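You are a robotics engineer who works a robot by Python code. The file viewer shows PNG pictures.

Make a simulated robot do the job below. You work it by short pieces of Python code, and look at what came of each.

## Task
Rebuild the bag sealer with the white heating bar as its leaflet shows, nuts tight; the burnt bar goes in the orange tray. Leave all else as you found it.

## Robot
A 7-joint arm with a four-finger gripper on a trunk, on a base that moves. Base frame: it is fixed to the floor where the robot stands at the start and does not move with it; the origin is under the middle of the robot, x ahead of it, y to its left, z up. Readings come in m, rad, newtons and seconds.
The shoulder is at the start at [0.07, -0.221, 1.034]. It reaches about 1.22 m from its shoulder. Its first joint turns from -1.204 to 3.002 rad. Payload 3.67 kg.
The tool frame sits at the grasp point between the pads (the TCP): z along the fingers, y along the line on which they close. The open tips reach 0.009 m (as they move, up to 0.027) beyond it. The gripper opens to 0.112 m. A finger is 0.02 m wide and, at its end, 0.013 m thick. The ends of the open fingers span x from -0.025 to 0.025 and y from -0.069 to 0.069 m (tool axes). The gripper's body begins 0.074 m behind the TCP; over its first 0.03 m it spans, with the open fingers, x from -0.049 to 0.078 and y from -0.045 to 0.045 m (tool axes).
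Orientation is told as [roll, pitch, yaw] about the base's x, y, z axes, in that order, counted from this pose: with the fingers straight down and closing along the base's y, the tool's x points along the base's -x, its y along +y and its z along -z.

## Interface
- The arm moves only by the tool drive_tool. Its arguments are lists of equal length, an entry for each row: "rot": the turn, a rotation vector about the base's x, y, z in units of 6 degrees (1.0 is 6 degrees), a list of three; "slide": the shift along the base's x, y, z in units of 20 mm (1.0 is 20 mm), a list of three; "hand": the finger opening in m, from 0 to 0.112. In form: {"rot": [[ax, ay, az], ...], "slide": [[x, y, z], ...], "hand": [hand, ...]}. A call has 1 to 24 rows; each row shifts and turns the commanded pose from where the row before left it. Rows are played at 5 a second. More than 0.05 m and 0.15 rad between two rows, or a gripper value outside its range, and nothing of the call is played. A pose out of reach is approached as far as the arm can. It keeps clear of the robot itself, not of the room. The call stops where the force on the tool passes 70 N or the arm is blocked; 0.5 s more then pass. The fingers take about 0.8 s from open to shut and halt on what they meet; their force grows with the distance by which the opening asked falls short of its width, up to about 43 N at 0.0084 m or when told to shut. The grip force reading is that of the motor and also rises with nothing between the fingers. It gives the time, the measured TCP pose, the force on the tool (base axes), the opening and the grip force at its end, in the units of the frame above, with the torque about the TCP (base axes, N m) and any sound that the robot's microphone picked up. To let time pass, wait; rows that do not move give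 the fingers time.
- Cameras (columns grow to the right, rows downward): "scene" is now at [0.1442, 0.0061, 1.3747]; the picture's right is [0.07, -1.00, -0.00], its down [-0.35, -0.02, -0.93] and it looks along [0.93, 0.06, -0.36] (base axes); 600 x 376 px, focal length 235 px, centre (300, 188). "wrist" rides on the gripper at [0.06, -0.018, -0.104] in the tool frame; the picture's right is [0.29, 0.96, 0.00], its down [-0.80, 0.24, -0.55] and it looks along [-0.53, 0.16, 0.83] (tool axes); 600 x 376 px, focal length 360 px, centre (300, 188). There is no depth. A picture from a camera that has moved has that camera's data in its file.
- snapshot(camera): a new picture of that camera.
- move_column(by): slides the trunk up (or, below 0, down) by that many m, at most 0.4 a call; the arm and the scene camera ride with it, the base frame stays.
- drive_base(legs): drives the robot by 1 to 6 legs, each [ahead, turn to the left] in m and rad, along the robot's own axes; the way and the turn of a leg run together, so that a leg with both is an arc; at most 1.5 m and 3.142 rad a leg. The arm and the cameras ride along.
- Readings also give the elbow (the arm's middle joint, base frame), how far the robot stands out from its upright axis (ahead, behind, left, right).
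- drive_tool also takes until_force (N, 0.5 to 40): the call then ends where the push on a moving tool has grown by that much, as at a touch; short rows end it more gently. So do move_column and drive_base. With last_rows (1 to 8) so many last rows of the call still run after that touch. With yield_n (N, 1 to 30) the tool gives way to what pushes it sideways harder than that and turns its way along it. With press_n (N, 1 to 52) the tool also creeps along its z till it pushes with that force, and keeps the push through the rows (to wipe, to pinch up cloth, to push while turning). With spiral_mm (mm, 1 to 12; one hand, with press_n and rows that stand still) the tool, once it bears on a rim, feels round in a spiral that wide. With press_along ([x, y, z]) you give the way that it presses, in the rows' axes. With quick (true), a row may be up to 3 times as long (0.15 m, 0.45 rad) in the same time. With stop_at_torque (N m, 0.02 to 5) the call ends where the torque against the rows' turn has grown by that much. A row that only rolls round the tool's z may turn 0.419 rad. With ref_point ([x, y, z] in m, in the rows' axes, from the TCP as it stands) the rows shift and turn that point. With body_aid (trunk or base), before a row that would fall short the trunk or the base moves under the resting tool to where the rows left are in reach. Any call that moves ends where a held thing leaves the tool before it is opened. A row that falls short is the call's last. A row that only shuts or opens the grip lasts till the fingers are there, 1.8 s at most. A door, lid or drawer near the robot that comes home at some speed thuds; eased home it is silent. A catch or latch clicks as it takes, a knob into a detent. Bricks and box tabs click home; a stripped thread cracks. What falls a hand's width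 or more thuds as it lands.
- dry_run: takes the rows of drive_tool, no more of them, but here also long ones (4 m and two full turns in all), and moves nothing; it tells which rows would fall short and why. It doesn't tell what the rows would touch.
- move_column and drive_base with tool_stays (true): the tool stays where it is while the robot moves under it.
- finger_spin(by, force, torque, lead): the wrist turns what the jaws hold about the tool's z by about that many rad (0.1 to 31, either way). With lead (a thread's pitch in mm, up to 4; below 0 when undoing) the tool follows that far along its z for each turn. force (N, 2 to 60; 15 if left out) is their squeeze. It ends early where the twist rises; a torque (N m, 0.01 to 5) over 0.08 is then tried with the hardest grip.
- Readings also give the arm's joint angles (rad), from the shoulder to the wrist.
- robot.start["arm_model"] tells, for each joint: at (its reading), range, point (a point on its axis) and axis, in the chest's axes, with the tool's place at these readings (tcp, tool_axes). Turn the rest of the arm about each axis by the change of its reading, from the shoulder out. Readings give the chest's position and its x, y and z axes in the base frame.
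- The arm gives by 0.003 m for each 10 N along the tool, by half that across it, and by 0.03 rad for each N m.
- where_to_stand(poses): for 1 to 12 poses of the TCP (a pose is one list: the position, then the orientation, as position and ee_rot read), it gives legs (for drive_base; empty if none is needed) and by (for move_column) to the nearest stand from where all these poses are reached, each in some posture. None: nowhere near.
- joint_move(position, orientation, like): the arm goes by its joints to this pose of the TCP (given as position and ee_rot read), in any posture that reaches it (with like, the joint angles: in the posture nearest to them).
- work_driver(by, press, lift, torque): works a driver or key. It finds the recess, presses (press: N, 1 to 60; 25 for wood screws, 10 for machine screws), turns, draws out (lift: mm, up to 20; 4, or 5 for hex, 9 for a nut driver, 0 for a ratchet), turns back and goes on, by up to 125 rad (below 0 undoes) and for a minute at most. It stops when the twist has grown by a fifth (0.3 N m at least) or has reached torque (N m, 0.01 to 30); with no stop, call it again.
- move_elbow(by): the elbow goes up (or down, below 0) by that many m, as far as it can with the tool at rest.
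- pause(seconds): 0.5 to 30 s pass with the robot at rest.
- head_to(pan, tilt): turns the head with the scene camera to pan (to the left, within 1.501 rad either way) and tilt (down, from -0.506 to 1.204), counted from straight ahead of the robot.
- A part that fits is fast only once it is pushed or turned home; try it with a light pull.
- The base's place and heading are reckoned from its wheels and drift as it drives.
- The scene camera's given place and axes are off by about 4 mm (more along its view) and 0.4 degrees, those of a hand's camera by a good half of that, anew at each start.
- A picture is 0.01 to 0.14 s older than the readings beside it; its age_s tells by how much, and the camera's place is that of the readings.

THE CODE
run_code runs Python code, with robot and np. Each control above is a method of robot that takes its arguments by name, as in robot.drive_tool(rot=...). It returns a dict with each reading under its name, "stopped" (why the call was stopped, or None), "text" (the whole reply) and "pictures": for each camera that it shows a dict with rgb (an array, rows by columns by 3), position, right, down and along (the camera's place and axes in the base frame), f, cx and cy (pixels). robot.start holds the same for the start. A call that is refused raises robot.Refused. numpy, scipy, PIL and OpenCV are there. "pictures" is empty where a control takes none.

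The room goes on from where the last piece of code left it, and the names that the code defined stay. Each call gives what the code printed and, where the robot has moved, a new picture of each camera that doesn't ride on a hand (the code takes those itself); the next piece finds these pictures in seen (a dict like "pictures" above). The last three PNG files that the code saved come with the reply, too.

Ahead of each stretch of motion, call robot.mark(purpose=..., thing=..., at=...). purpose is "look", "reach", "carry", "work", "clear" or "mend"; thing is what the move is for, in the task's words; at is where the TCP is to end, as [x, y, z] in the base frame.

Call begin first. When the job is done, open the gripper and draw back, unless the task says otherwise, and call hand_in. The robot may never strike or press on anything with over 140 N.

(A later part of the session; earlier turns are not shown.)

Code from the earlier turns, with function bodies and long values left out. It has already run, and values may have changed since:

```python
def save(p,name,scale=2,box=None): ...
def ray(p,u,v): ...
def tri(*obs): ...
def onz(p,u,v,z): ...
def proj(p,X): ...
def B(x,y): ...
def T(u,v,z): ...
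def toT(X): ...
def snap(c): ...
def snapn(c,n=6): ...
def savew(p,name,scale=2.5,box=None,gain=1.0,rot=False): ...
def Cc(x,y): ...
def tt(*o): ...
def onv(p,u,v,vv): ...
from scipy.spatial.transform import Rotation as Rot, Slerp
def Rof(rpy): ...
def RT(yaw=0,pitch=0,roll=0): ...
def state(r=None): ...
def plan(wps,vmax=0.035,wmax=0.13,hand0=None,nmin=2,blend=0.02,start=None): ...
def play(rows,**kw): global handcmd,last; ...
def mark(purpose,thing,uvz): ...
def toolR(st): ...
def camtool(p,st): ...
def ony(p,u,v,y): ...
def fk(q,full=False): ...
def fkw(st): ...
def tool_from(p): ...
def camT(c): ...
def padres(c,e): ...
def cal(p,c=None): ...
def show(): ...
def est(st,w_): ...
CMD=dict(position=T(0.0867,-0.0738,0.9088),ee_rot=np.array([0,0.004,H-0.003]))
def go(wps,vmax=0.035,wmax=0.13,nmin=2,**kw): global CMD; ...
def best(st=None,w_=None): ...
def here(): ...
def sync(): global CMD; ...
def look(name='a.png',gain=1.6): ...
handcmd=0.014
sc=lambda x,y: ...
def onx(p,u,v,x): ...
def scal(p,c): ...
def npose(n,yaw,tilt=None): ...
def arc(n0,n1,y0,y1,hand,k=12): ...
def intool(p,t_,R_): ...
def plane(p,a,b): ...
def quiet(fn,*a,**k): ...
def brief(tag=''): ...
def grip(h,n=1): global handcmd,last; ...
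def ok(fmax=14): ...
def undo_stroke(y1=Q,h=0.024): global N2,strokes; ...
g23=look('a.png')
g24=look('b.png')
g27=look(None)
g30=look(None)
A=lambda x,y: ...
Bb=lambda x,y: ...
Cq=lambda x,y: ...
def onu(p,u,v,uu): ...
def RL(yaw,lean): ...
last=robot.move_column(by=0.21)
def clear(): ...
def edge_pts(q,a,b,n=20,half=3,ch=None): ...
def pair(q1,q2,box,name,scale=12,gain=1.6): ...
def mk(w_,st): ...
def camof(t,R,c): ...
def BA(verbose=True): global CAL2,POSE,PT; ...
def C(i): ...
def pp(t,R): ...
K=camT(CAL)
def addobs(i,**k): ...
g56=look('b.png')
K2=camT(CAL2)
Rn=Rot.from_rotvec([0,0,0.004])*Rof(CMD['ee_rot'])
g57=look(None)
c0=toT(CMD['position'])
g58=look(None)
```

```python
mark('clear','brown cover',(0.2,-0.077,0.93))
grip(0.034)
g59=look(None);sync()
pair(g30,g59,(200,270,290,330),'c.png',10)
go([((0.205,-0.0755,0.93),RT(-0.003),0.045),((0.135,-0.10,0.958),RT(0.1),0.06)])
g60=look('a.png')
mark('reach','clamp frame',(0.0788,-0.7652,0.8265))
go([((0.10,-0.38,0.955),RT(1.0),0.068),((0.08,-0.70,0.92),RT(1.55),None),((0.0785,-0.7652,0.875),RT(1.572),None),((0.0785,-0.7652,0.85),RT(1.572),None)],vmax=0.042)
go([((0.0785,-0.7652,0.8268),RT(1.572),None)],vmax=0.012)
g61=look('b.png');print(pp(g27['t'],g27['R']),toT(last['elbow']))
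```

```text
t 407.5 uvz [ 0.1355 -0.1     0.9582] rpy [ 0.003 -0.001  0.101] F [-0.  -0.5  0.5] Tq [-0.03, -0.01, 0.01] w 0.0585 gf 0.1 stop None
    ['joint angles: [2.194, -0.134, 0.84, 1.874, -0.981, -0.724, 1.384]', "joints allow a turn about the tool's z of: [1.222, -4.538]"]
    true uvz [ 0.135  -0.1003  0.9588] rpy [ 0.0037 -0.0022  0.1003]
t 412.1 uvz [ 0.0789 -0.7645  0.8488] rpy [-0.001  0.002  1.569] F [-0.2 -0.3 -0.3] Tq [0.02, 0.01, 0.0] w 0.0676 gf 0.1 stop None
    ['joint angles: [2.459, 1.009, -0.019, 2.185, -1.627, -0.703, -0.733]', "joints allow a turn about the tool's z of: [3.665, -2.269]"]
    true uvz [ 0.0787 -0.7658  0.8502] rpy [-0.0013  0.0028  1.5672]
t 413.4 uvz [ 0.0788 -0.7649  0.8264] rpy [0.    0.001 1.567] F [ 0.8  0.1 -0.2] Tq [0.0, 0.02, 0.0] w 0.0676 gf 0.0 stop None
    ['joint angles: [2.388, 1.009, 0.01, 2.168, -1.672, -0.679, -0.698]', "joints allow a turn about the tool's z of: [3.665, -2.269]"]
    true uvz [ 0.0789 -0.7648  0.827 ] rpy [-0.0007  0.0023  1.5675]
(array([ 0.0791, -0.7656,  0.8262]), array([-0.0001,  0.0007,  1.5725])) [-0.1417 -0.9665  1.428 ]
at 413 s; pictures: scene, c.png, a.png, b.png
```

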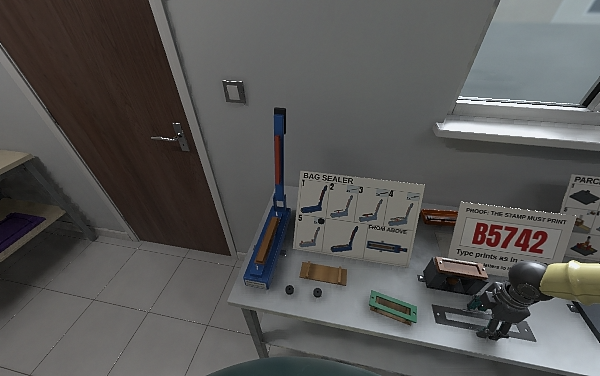

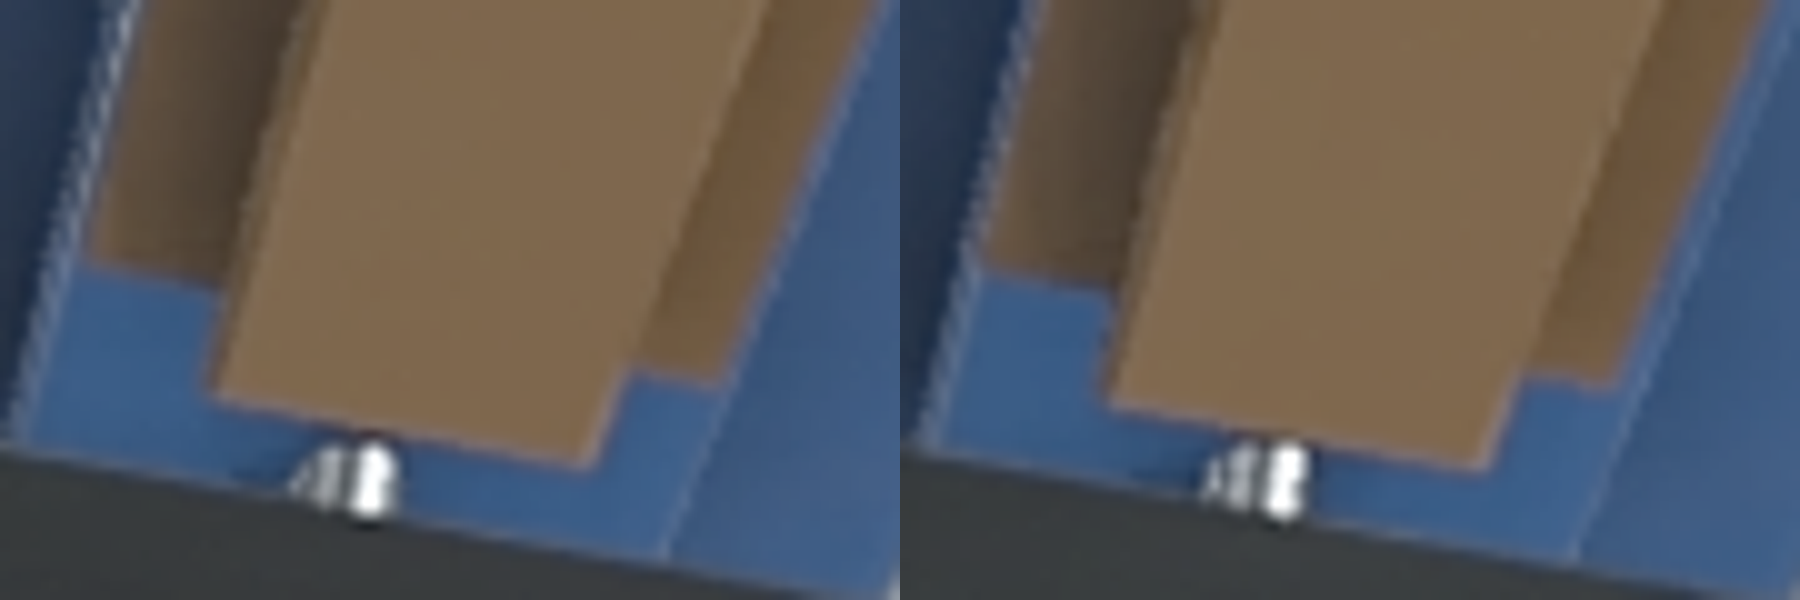

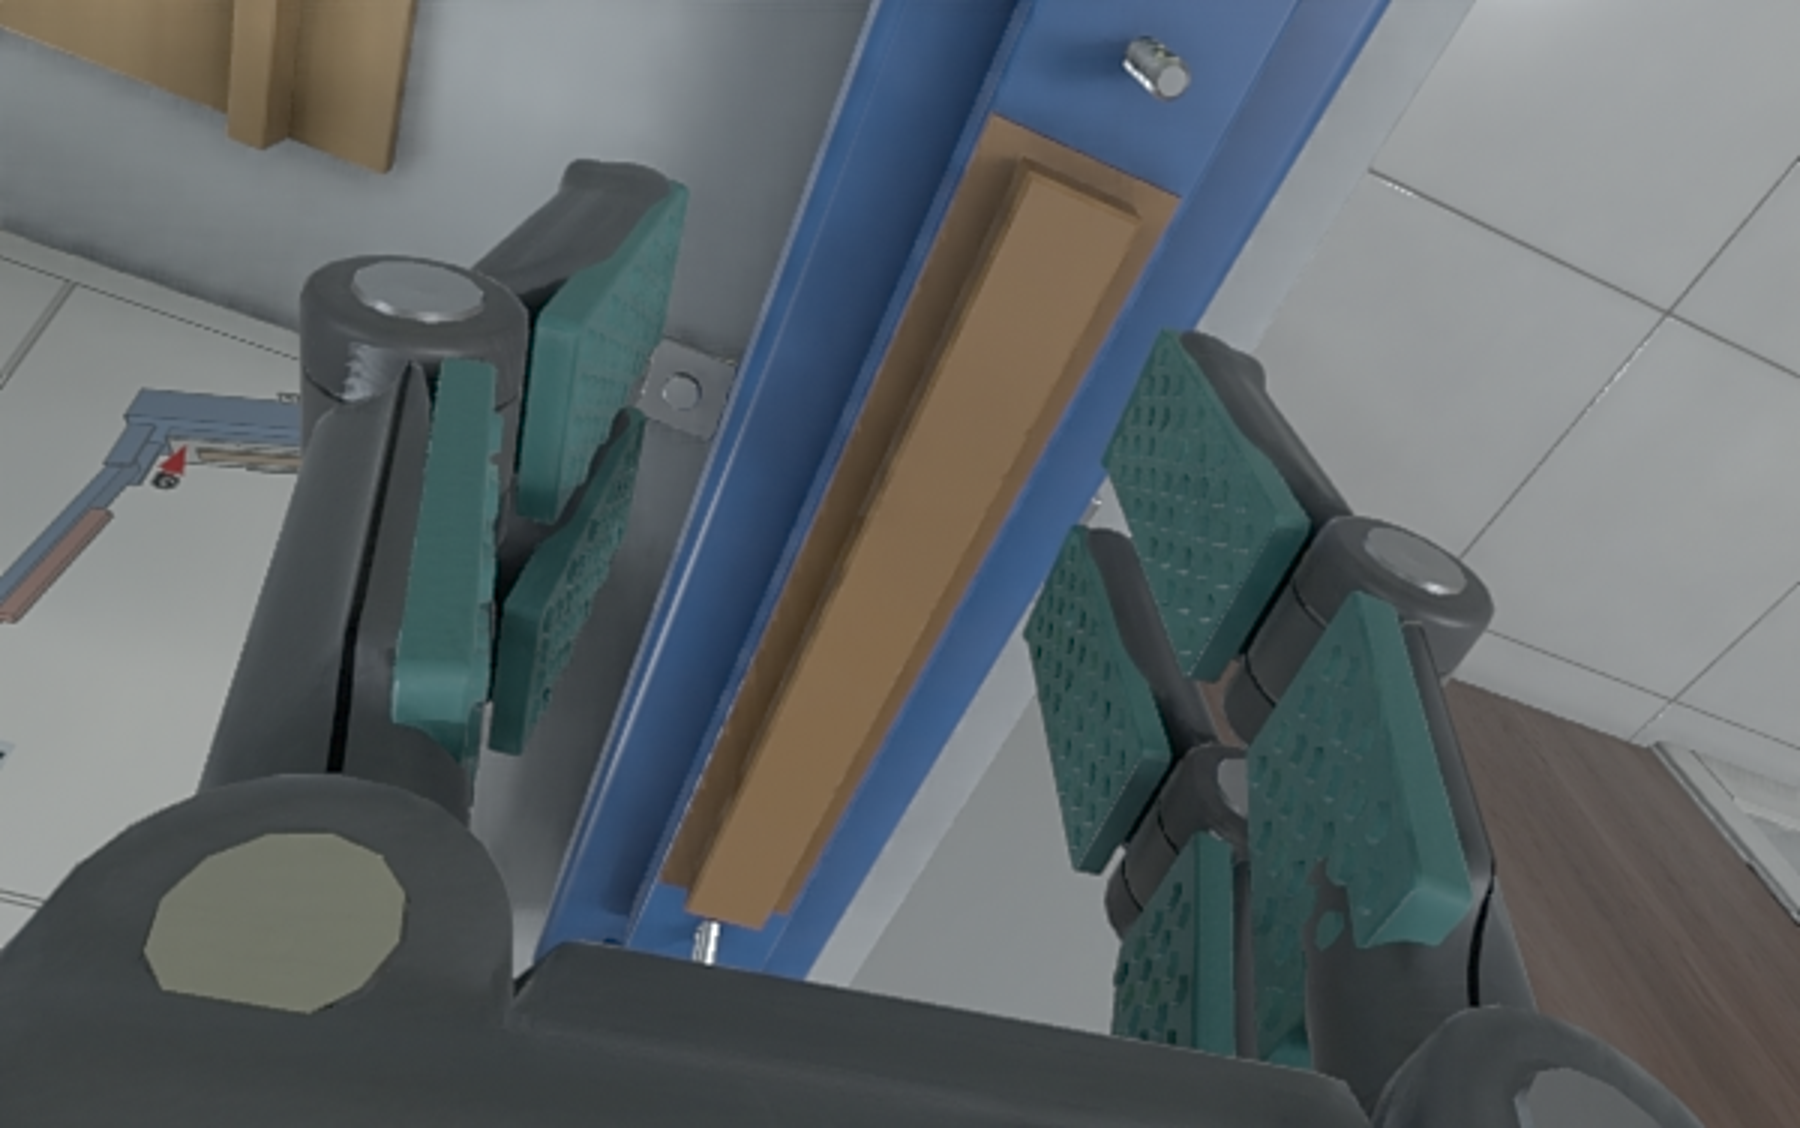

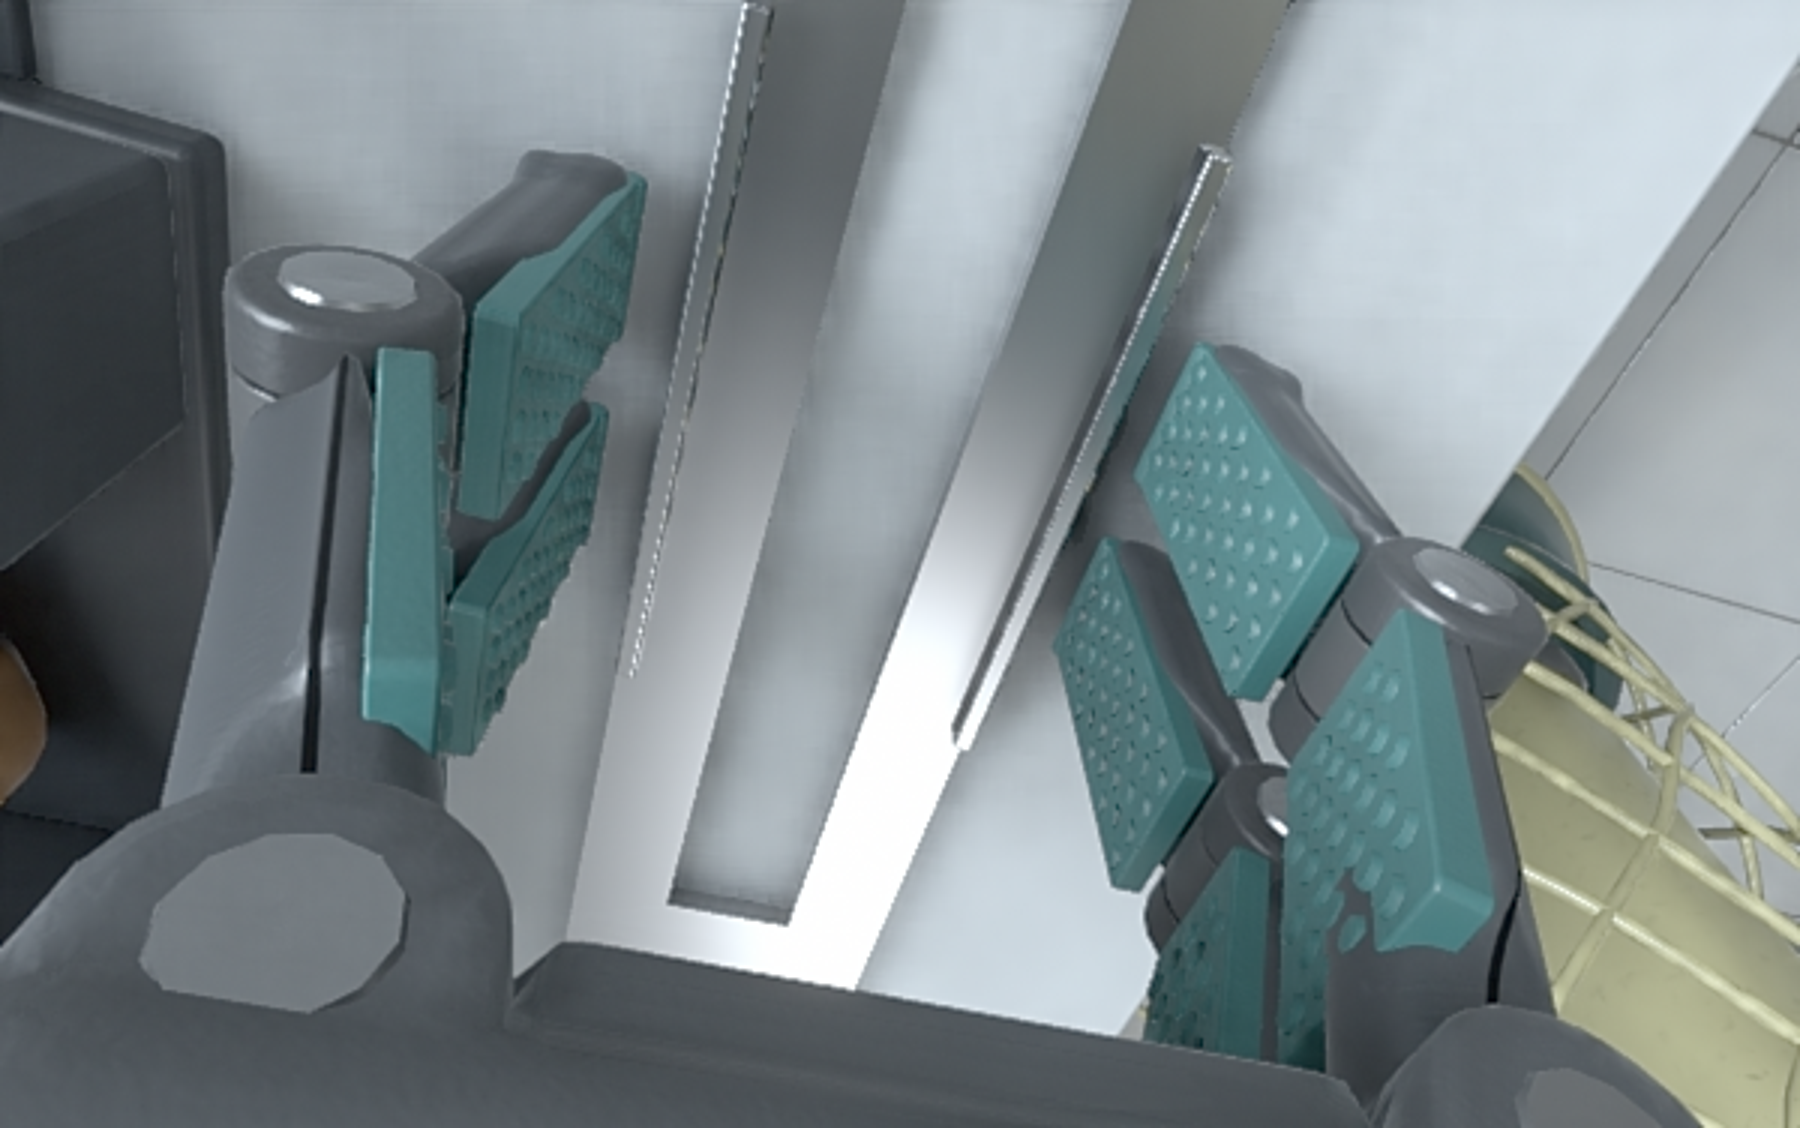

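```python
grip(0.046,2);state()
g62=look(None)
mark('carry','clamp frame',(0.206,-0.075,0.899))
c0=toT(CMD['position'])
go([((c0[0],c0[1],0.875),None,None),((0.078,-0.72,0.91),RT(1.56),None),((0.085,-0.45,0.945),RT(1.15),None),((0.115,-0.13,0.958),RT(0.15),None),((0.195,-0.08,0.948),RT(-0.004),None),((0.206,-0.075,0.936),RT(-0.004,0.002),None)],vmax=0.042)
g63=look(None)
go([((0.206,-0.075,0.9205),RT(-0.004,0.002),None)],vmax=0.01)
g64=look('b.png');pair(g24,g64,(200,270,290,330),'c.png',10)
```

```text
t 414.8 uvz [ 0.079 -0.765  0.826] rpy [0.001 0.001 1.568] F [-0.2  0.8 -0.3] Tq [-0.02, 0.02, -0.03] w 0.054 gf 42.4 stop None
    ['mean force: [-0.21, -0.32, 0.26]', 'joint angles: [2.386, 1.009, 0.012, 2.166, -1.669, -0.679, -0.702]', "joints allow a turn about the tool's z of: [3.665, -2.269]"]
t 419.7 uvz [ 0.2045 -0.0732  0.9363] rpy [ 0.     0.003 -0.005] F [-0.4 -0.2 -1.6] Tq [0.01, 0.02, -0.02] w 0.054 gf 42.7 stop None
    ['joint angles: [2.065, -0.143, 0.846, 1.67, -0.986, -0.829, 1.386]', "joints allow a turn about the tool's z of: [1.396, -4.538]"]
    true uvz [ 0.2042 -0.0731  0.9361] rpy [-0.0014  0.0022 -0.0061]
t 420.8 uvz [ 0.2053 -0.0737  0.9202] rpy [ 0.     0.003 -0.005] F [-0.  -0.9 -1. ] Tq [-0.01, -0.02, 0.01] w 0.054 gf 42.5 stop None
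    ['joint angles: [2.049, -0.155, 0.829, 1.66, -0.991, -0.812, 1.386]', "joints allow a turn about the tool's z of: [1.396, -4.538]"]
    true uvz [ 0.2057 -0.0729  0.921 ] rpy [-0.0018  0.0033 -0.0061]
at 421 s; pictures: scene, b.png, c.png
```

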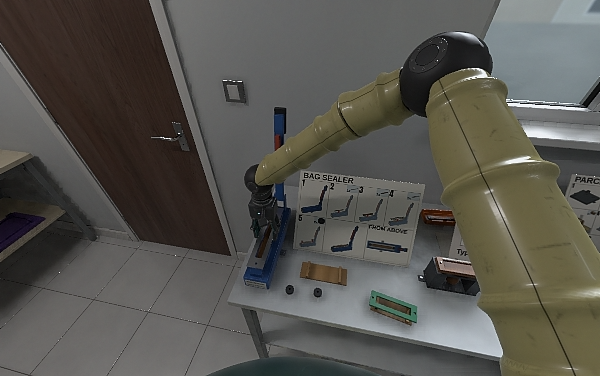

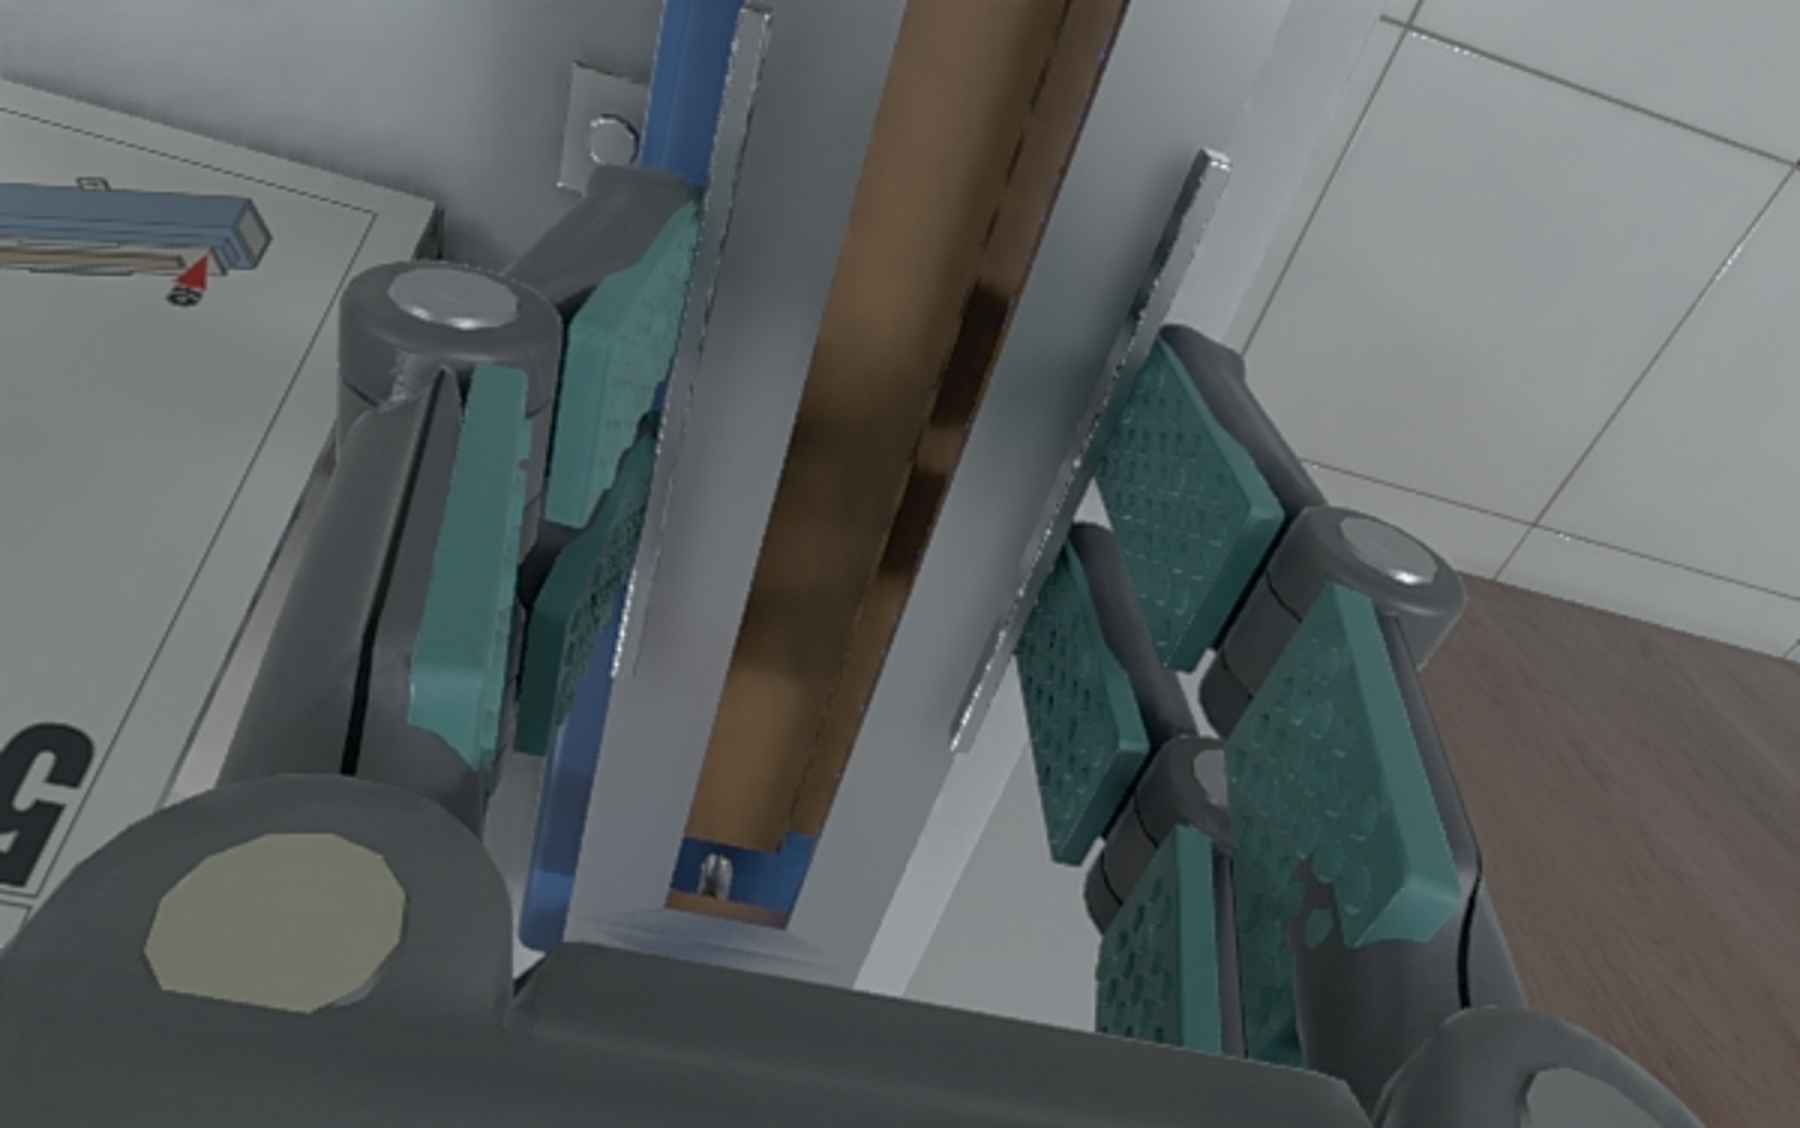

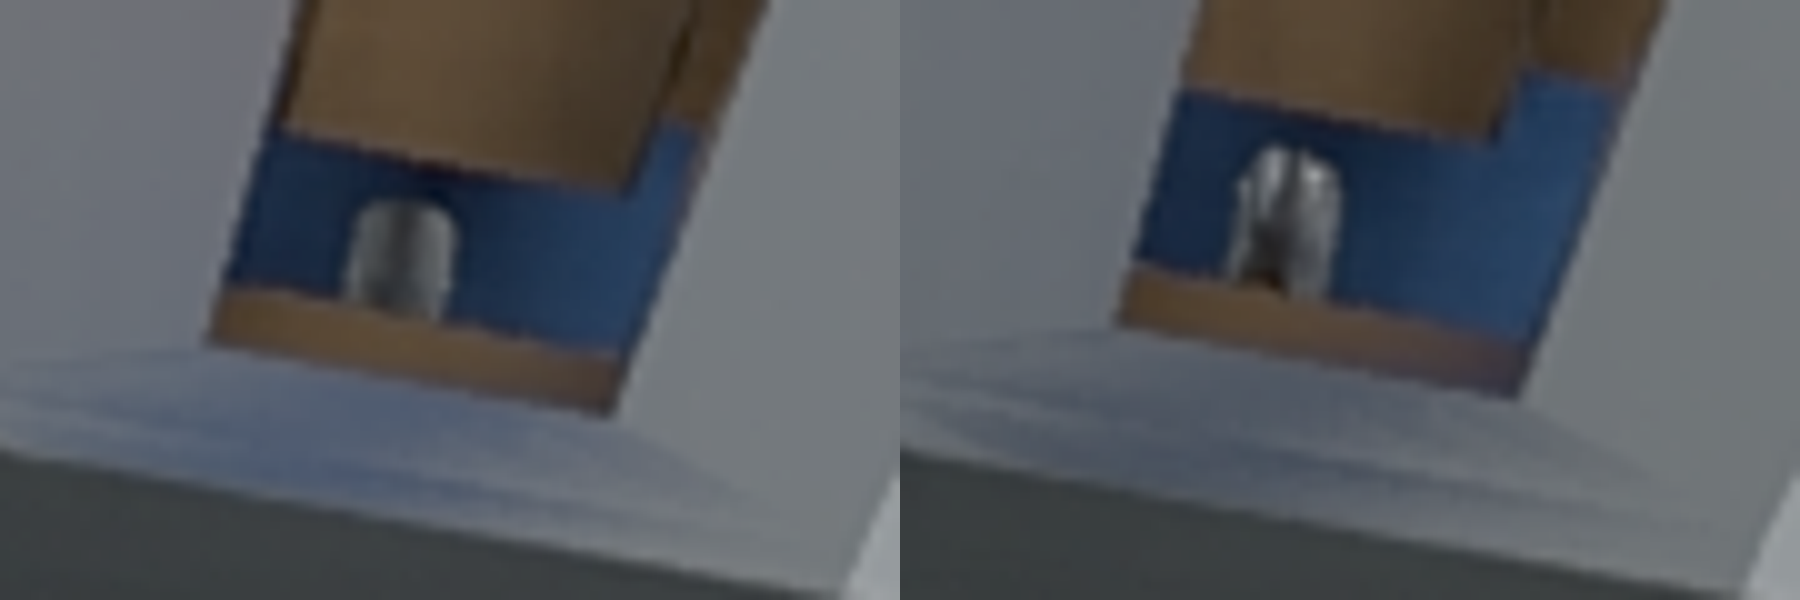

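```python
addobs('g64',screw=(613,140),leaf=(375,214),tile1=(1797,165),tile2=(1407,27),tile3=(1534,524),tabR=(576,63));BA(False)
print(pp(*POSE['g64']),pp(*POSE['g24']),pp(*POSE['g23']))
print(onu(C('g64'),200+385/10,270+230/10,0.3252),onu(C('g24'),200+403/10,270+260/10,0.3252))
go([((0.2064,-0.0768,0.919),RT(-0.003,0.002),None),((0.2064,-0.0768,0.896),None,None)],vmax=0.0014,until_force=6)
g65=look('b.png');pair(g23,g65,(200,270,290,330),'c.png',10)
```

```text
(array([ 0.2062, -0.0734,  0.921 ]), array([-0.0015,  0.0026, -0.0061])) (array([ 0.2054, -0.0752,  0.9179]), array([0.0002, 0.0026, 0.0001])) (array([ 0.2052, -0.0749,  0.8985]), array([-0.0003,  0.0031,  0.001 ]))
[ 0.3252 -0.0751  0.873 ] [ 0.3252 -0.0746  0.8713]
t 425.2 uvz [ 0.206  -0.0755  0.8995] rpy [ 0.002  0.003 -0.005] F [0.8 1.  3.7] Tq [0.05, 0.2, 0.14] w 0.054 gf 42.5 stop None
    ['joint angles: [2.021, -0.162, 0.81, 1.655, -1.018, -0.787, 1.398]', "joints allow a turn about the tool's z of: [1.396, -4.538]"]
    true uvz [ 0.2061 -0.0755  0.9   ] rpy [ 0.0013  0.0015 -0.0054]
at 425 s; pictures: scene, b.png, c.png
```

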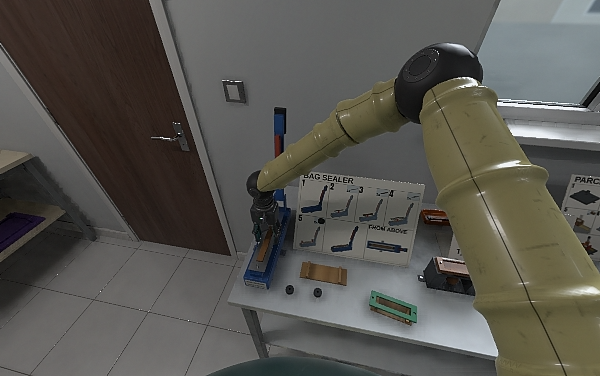

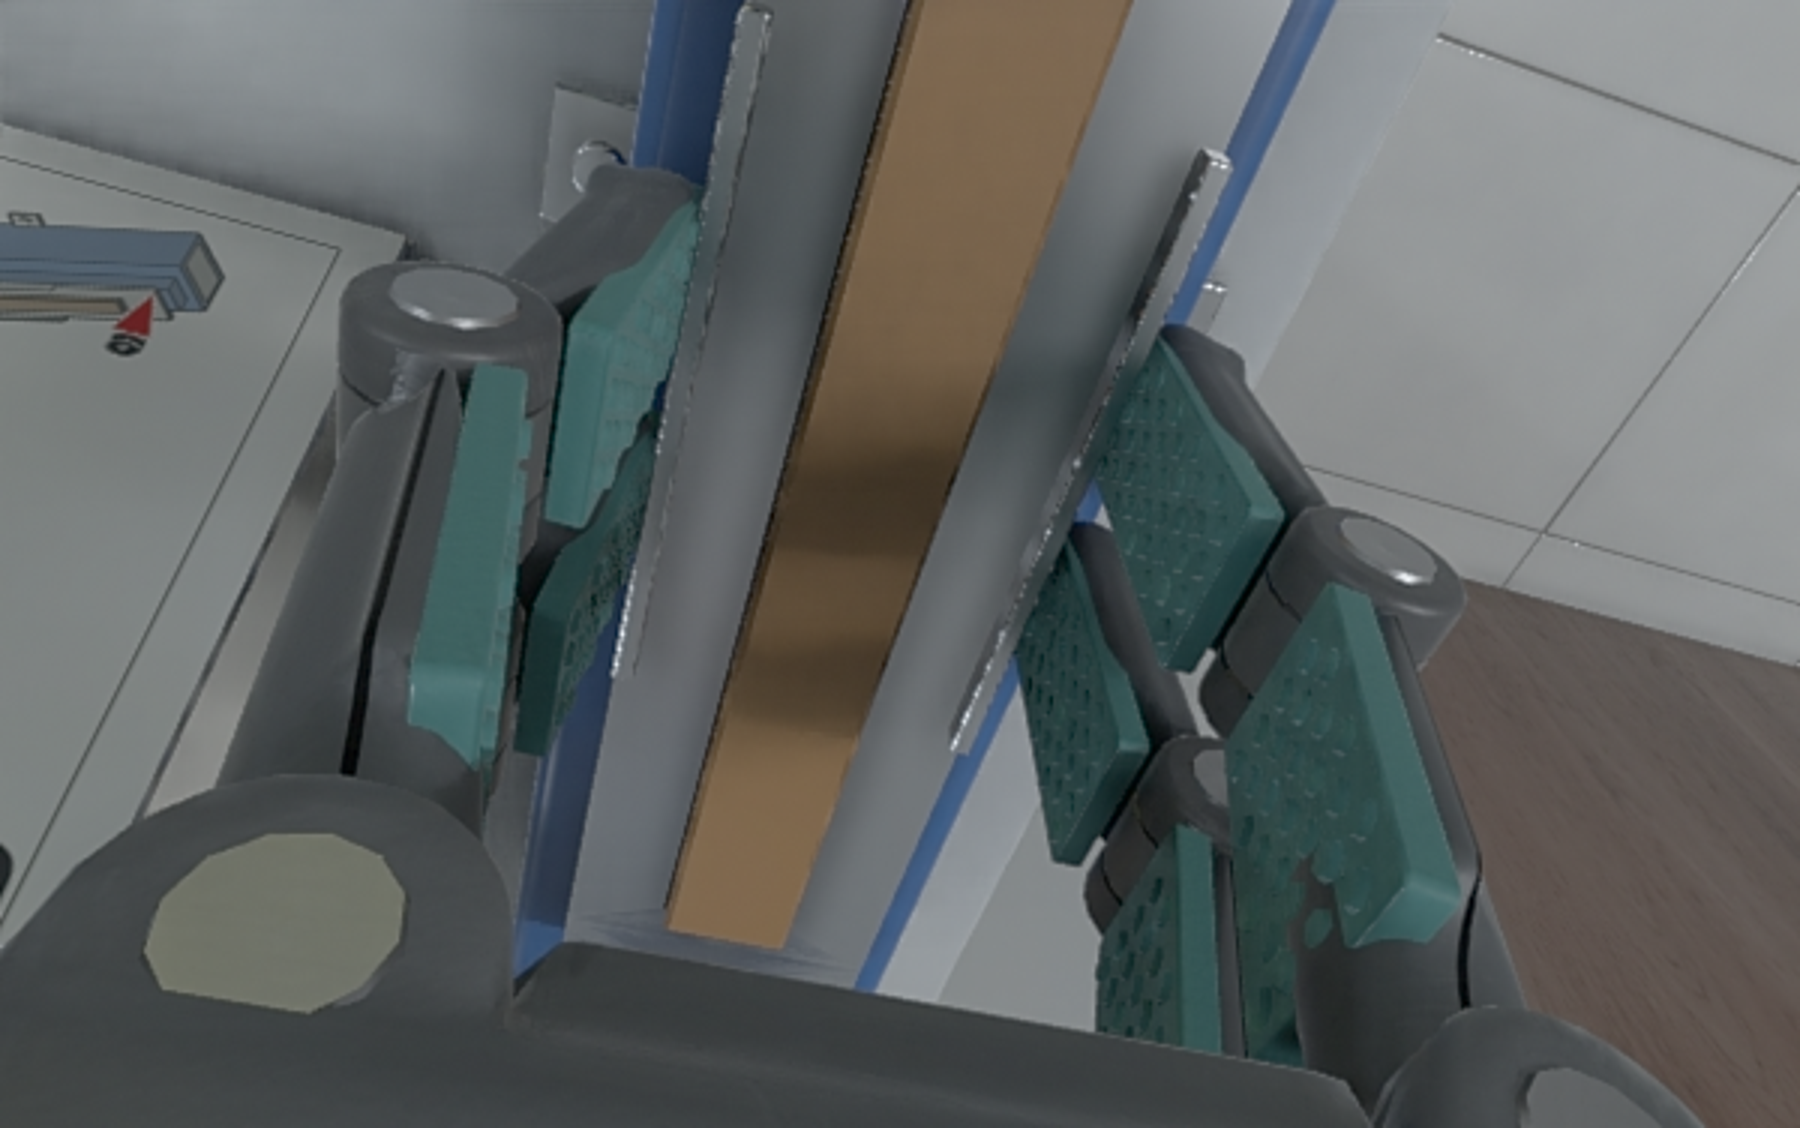

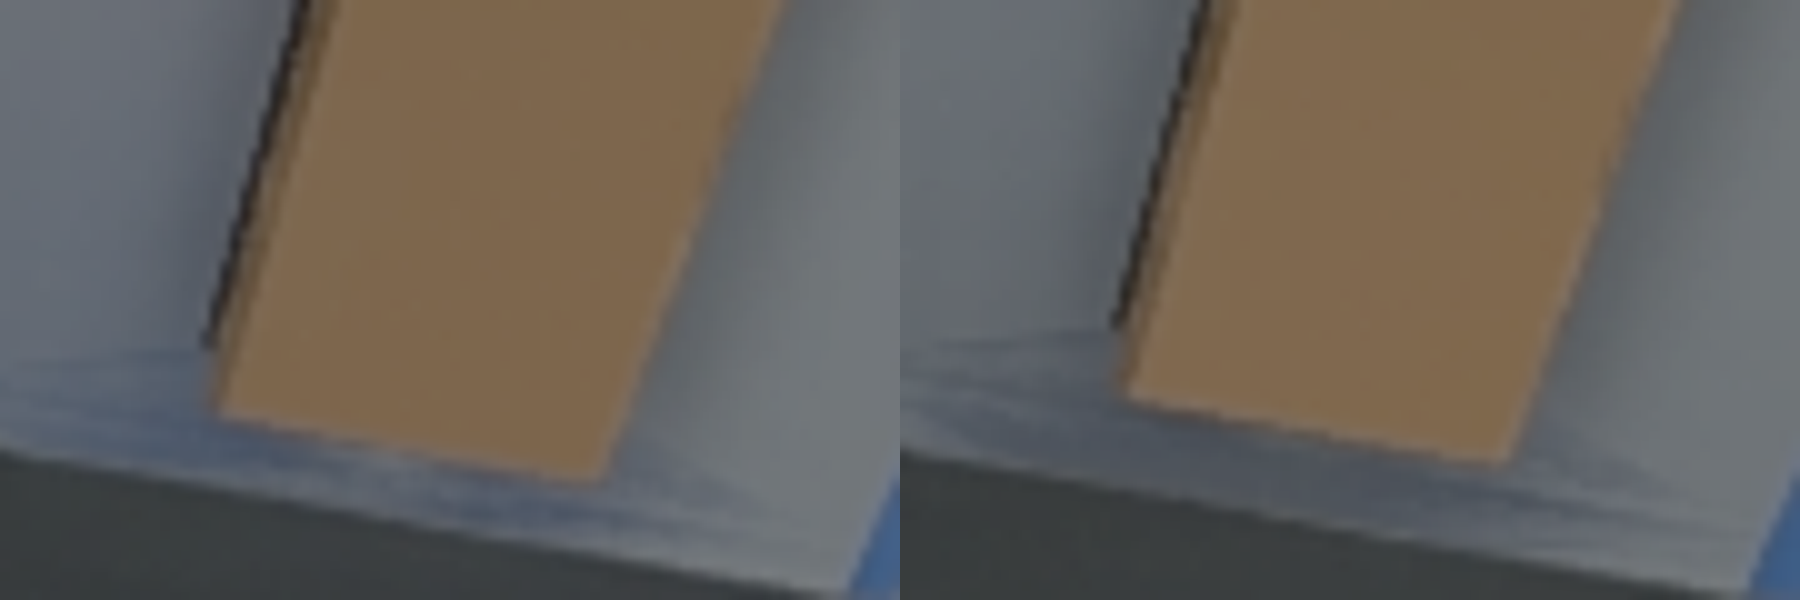

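```python
mark('clear','clamp frame',(0.2,-0.077,0.93))
grip(0.067);state();sync()
go([((0.205,-0.0755,0.93),RT(-0.003),0.067),((0.125,-0.10,0.958),RT(0.1),0.065)])
g66=look('a.png')
mark('reach','front nut',(0.0647,-0.1843,0.8316))
go([((0.07,-0.18,0.93),RT(0.9),0.05),((0.0647,-0.1843,0.87),RT(1.28),0.042),((0.0647,-0.1843,0.8318),RT(1.28),0.04)],vmax=0.03)
g67=look('b.png');print(proj(K,[0,0,0.016])*3)
```

```text
t 427.0 uvz [ 0.2063 -0.0767  0.8975] rpy [ 0.     0.003 -0.005] F [ 0.   0.9 -0.5] Tq [0.01, -0.04, 0.02] w 0.0667 gf 0.1 stop None
    ['mean force: [-0.12, -0.16, -0.36]', 'joint angles: [2.021, -0.164, 0.808, 1.655, -1.016, -0.787, 1.398]', "joints allow a turn about the tool's z of: [1.396, -4.538]"]
t 428.8 uvz [ 0.1278 -0.1019  0.9551] rpy [0.003 0.003 0.099] F [ 0.7 -0.8 -0.2] Tq [0.04, 0.04, 0.01] w 0.067 gf 0.0 stop None
    ['joint angles: [2.164, -0.113, 0.866, 1.888, -1.04, -0.752, 1.435]', "joints allow a turn about the tool's z of: [1.396, -4.538]"]
    true uvz [ 0.1268 -0.102   0.9553] rpy [0.0023 0.0032 0.0991]
t 431.8 uvz [ 0.0642 -0.1837  0.8282] rpy [0.002 0.004 1.275] F [-0.2  0.  -1.3] Tq [0.0, -0.01, 0.02] w 0.0404 gf 0.1 stop None
    ['joint angles: [1.981, -0.058, 0.752, 2.065, -1.525, -0.656, 0.635]', "joints allow a turn about the tool's z of: [2.443, -3.491]"]
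    true uvz [ 0.0646 -0.1845  0.8287] rpy [0.0023 0.003  1.2753]
[876.6541 470.5777]
at 432 s; pictures: scene, a.png, b.png
```

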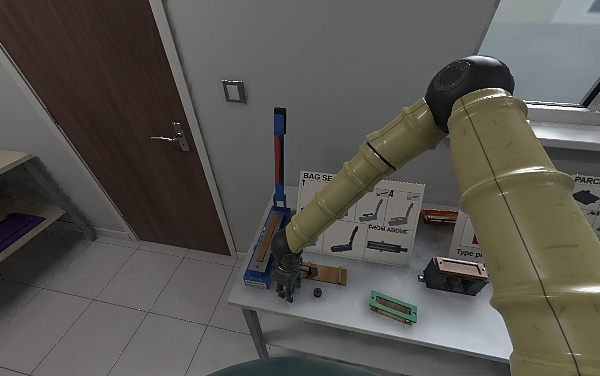

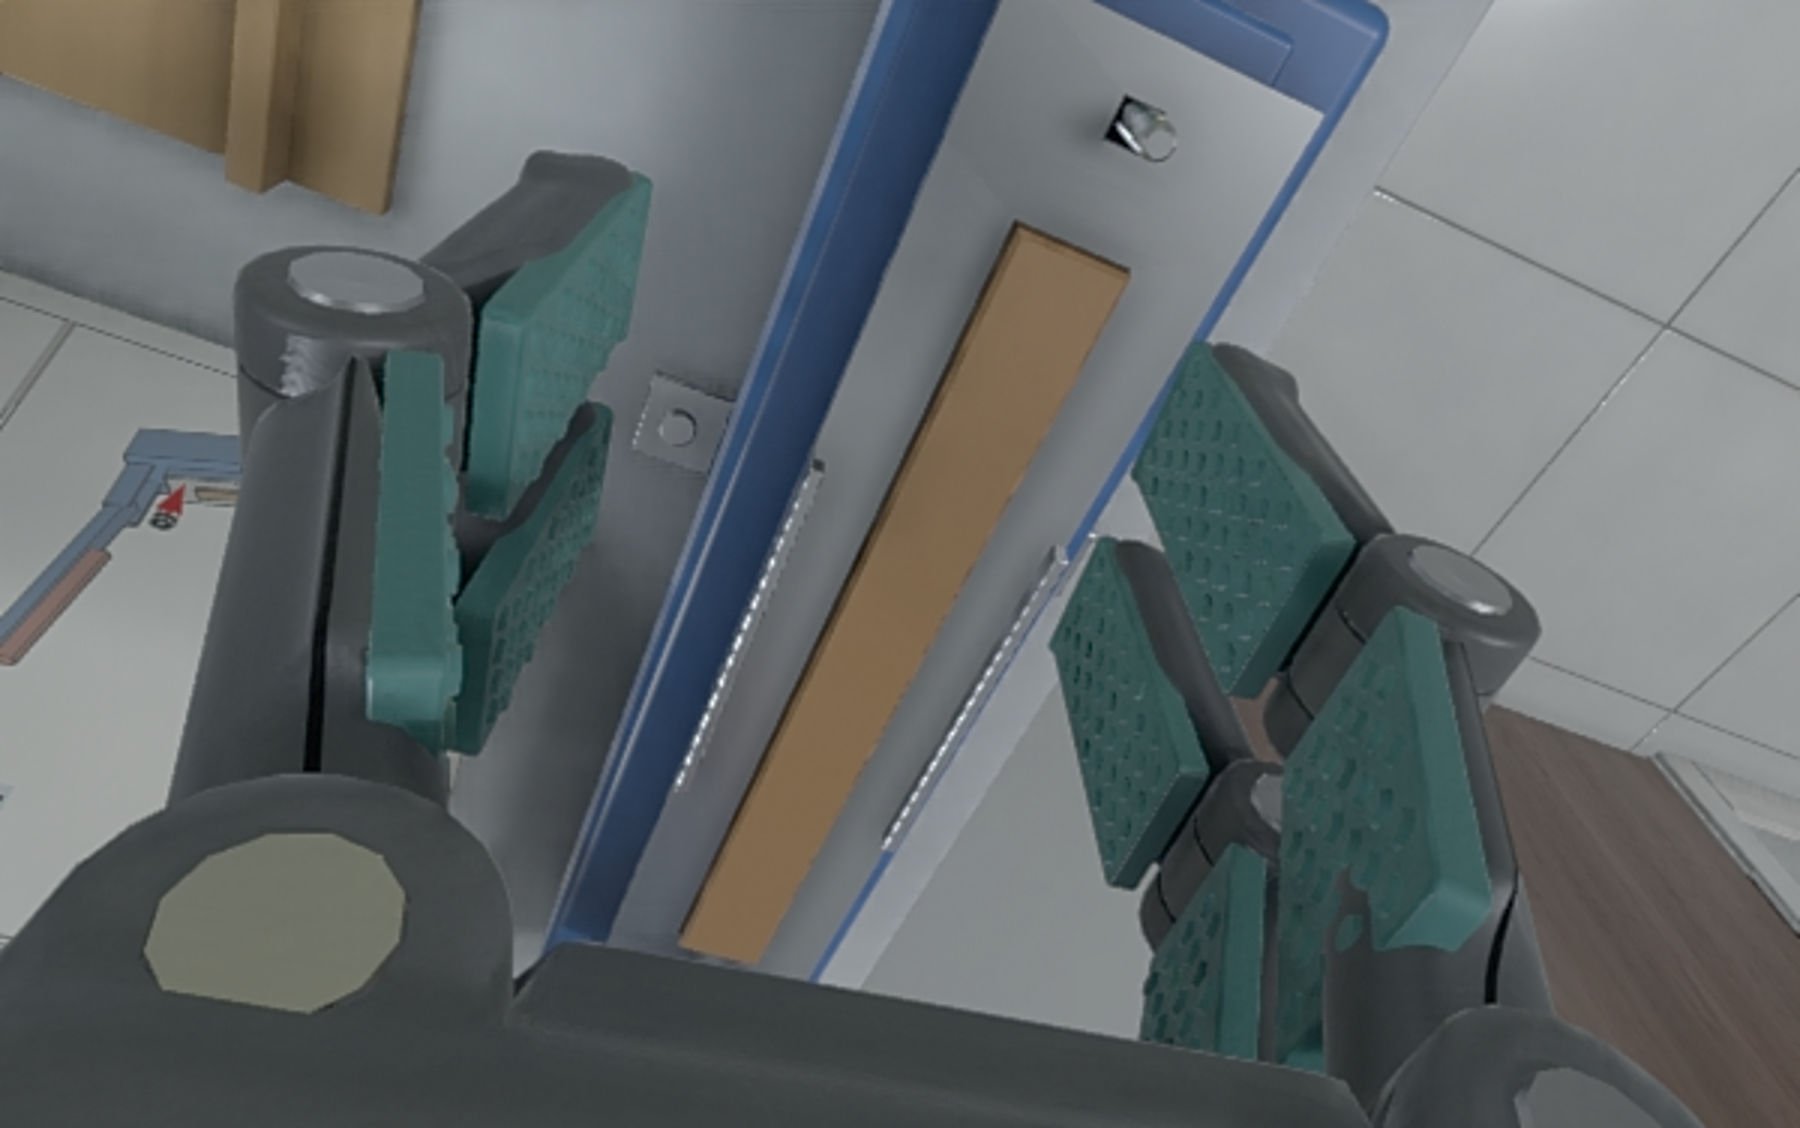

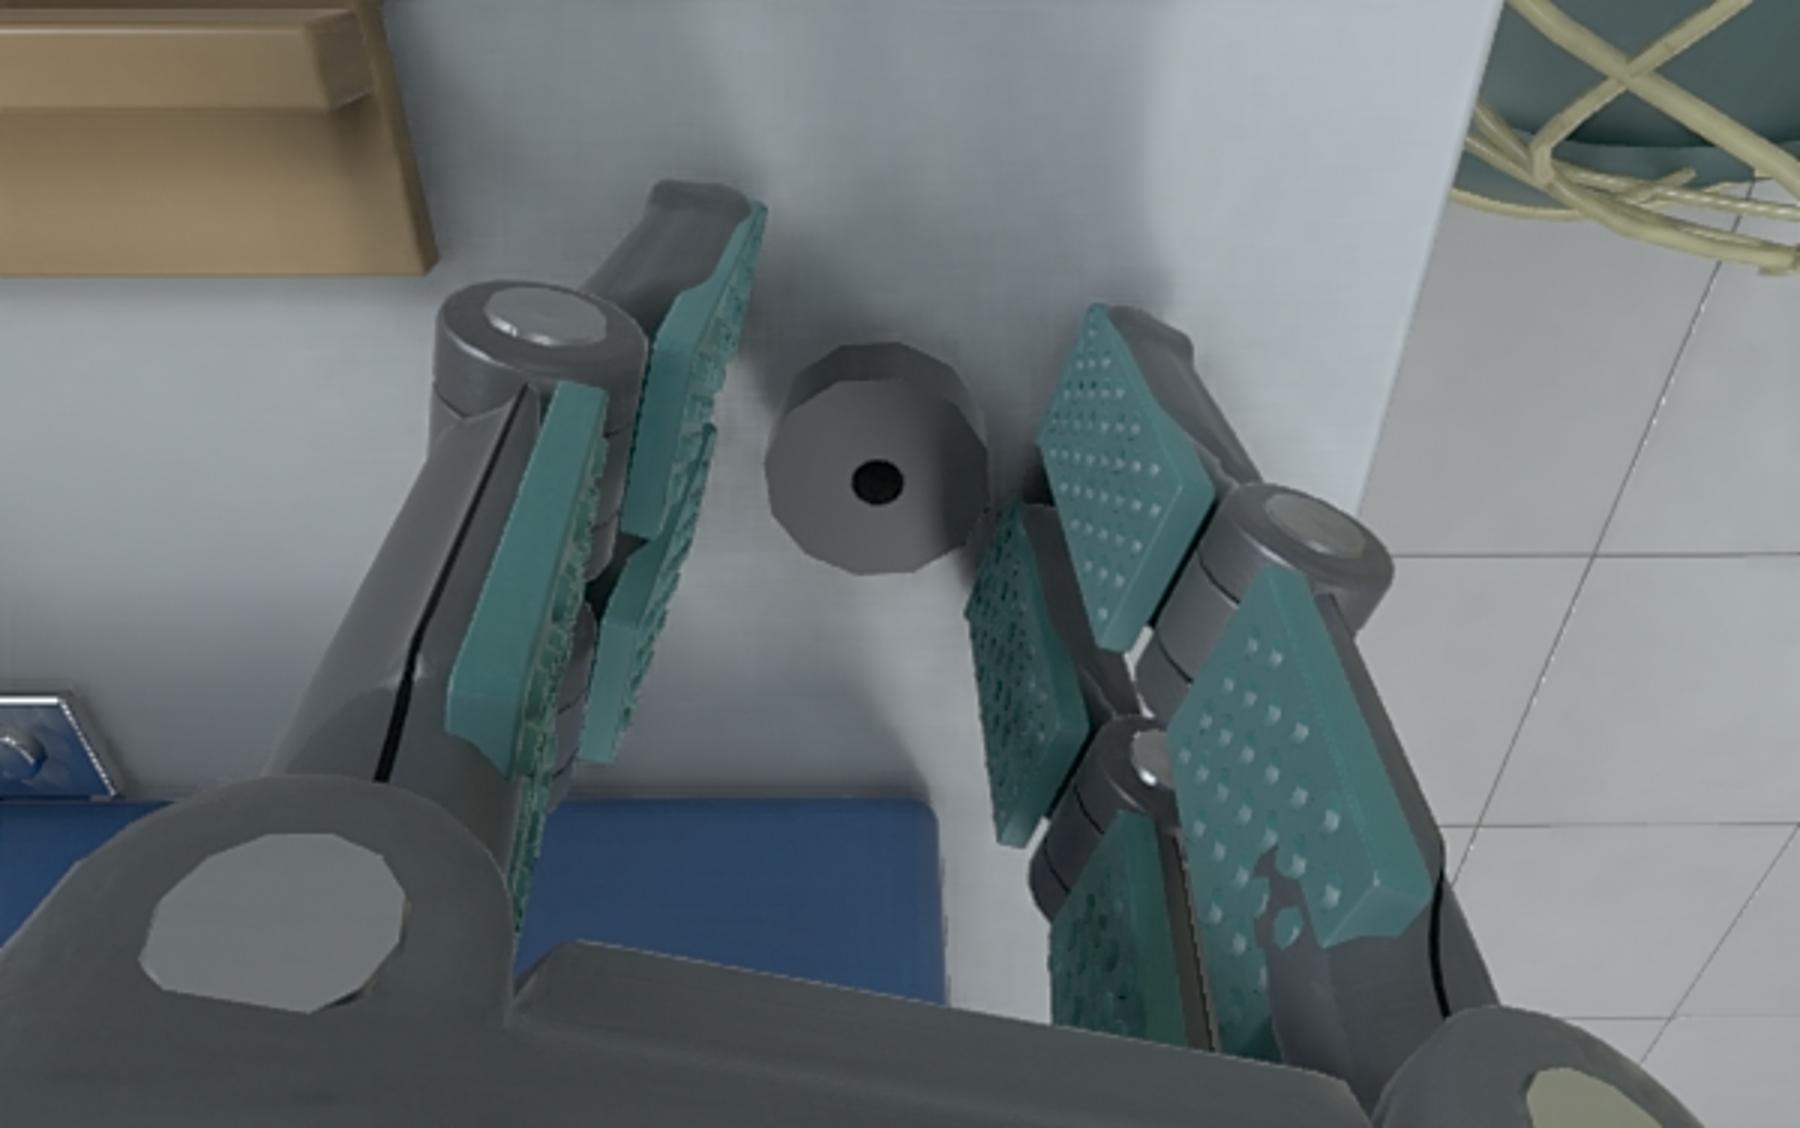

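```python
import inspect
sync()
print(CMD, handcmd)
print(last['text'])
```

```text
{'position': array([ 0.7182, -0.2974,  0.8287]), 'ee_rot': array([0.0023, 0.003 , 0.9703])} 0.04
time: 431.8
position: [0.7181, -0.2965, 0.8282]
ee_rot: [0.002, 0.004, 0.97]
force: [-0.2, 0.1, -1.3]
ft_torque: [0.0, -0.01, 0.02]
grip_width: 0.0404
gripper_force: 0.1
joint angles: [1.981, -0.058, 0.752, 2.065, -1.525, -0.656, 0.635]
elbow: [0.6944, -0.5908, 1.4318]
joints allow a turn about the tool's z of: [2.443, -3.491]
trunk travel left (down, up): [-0.695, 0.145]
robot x, y, heading: [0.2174, -0.262, -0.317]
stands out: [0.639, 0.28, 0.3, 0.3]
chest position: [0.2161, -0.2647, 1.2482]
chest axes: [[0.9516, -0.3072, -0.0003], [0.3072, 0.9516, 0.0001], [0.0002, -0.0002, 1.0]]
head pan, tilt: [0.199, 0.702]
at 432 s; pictures: none, as the robot has not moved
```

```python
mark('reach','front knob nut',(0.0646,-0.1845,0.8314))
go([((0.0646,-0.1845,0.8314),RT(1.275),0.033)],vmax=0.01); brief()
grip(0.014); brief('grip'); show()
h1=look('h1.png')
```

```text
t 432.4 uvz [ 0.0653 -0.1839  0.8325] rpy [0.    0.001 1.286] F [-0.7 -0.  -0.5] Tq [-0.01, -0.02, 0.0] w 0.0332 gf 0.1 stop None
    ['joint angles: [1.986, -0.056, 0.756, 2.068, -1.52, -0.658, 0.623]', "joints allow a turn about the tool's z of: [2.443, -3.491]"]
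    true uvz [ 0.065  -0.1847  0.8326] rpy [0.0013 0.0011 1.2856]
 432.4 F [-0.7 -0.  -0.5] Tq [-0.01, -0.02, 0.0] w 0.0332 0.1 elb [ 0.127  -0.4728  1.4331] None []
grip 433.0 F [-0.9 -0.5 -0.1] Tq [0.0, 0.0, 0.0] w 0.024 37.2 elb [ 0.1285 -0.475   1.4345] None []
    true uvz [ 0.0646 -0.1845  0.8324] rpy [0.0022 0.0008 1.276 ]
at 433 s; pictures: scene, h1.png
```

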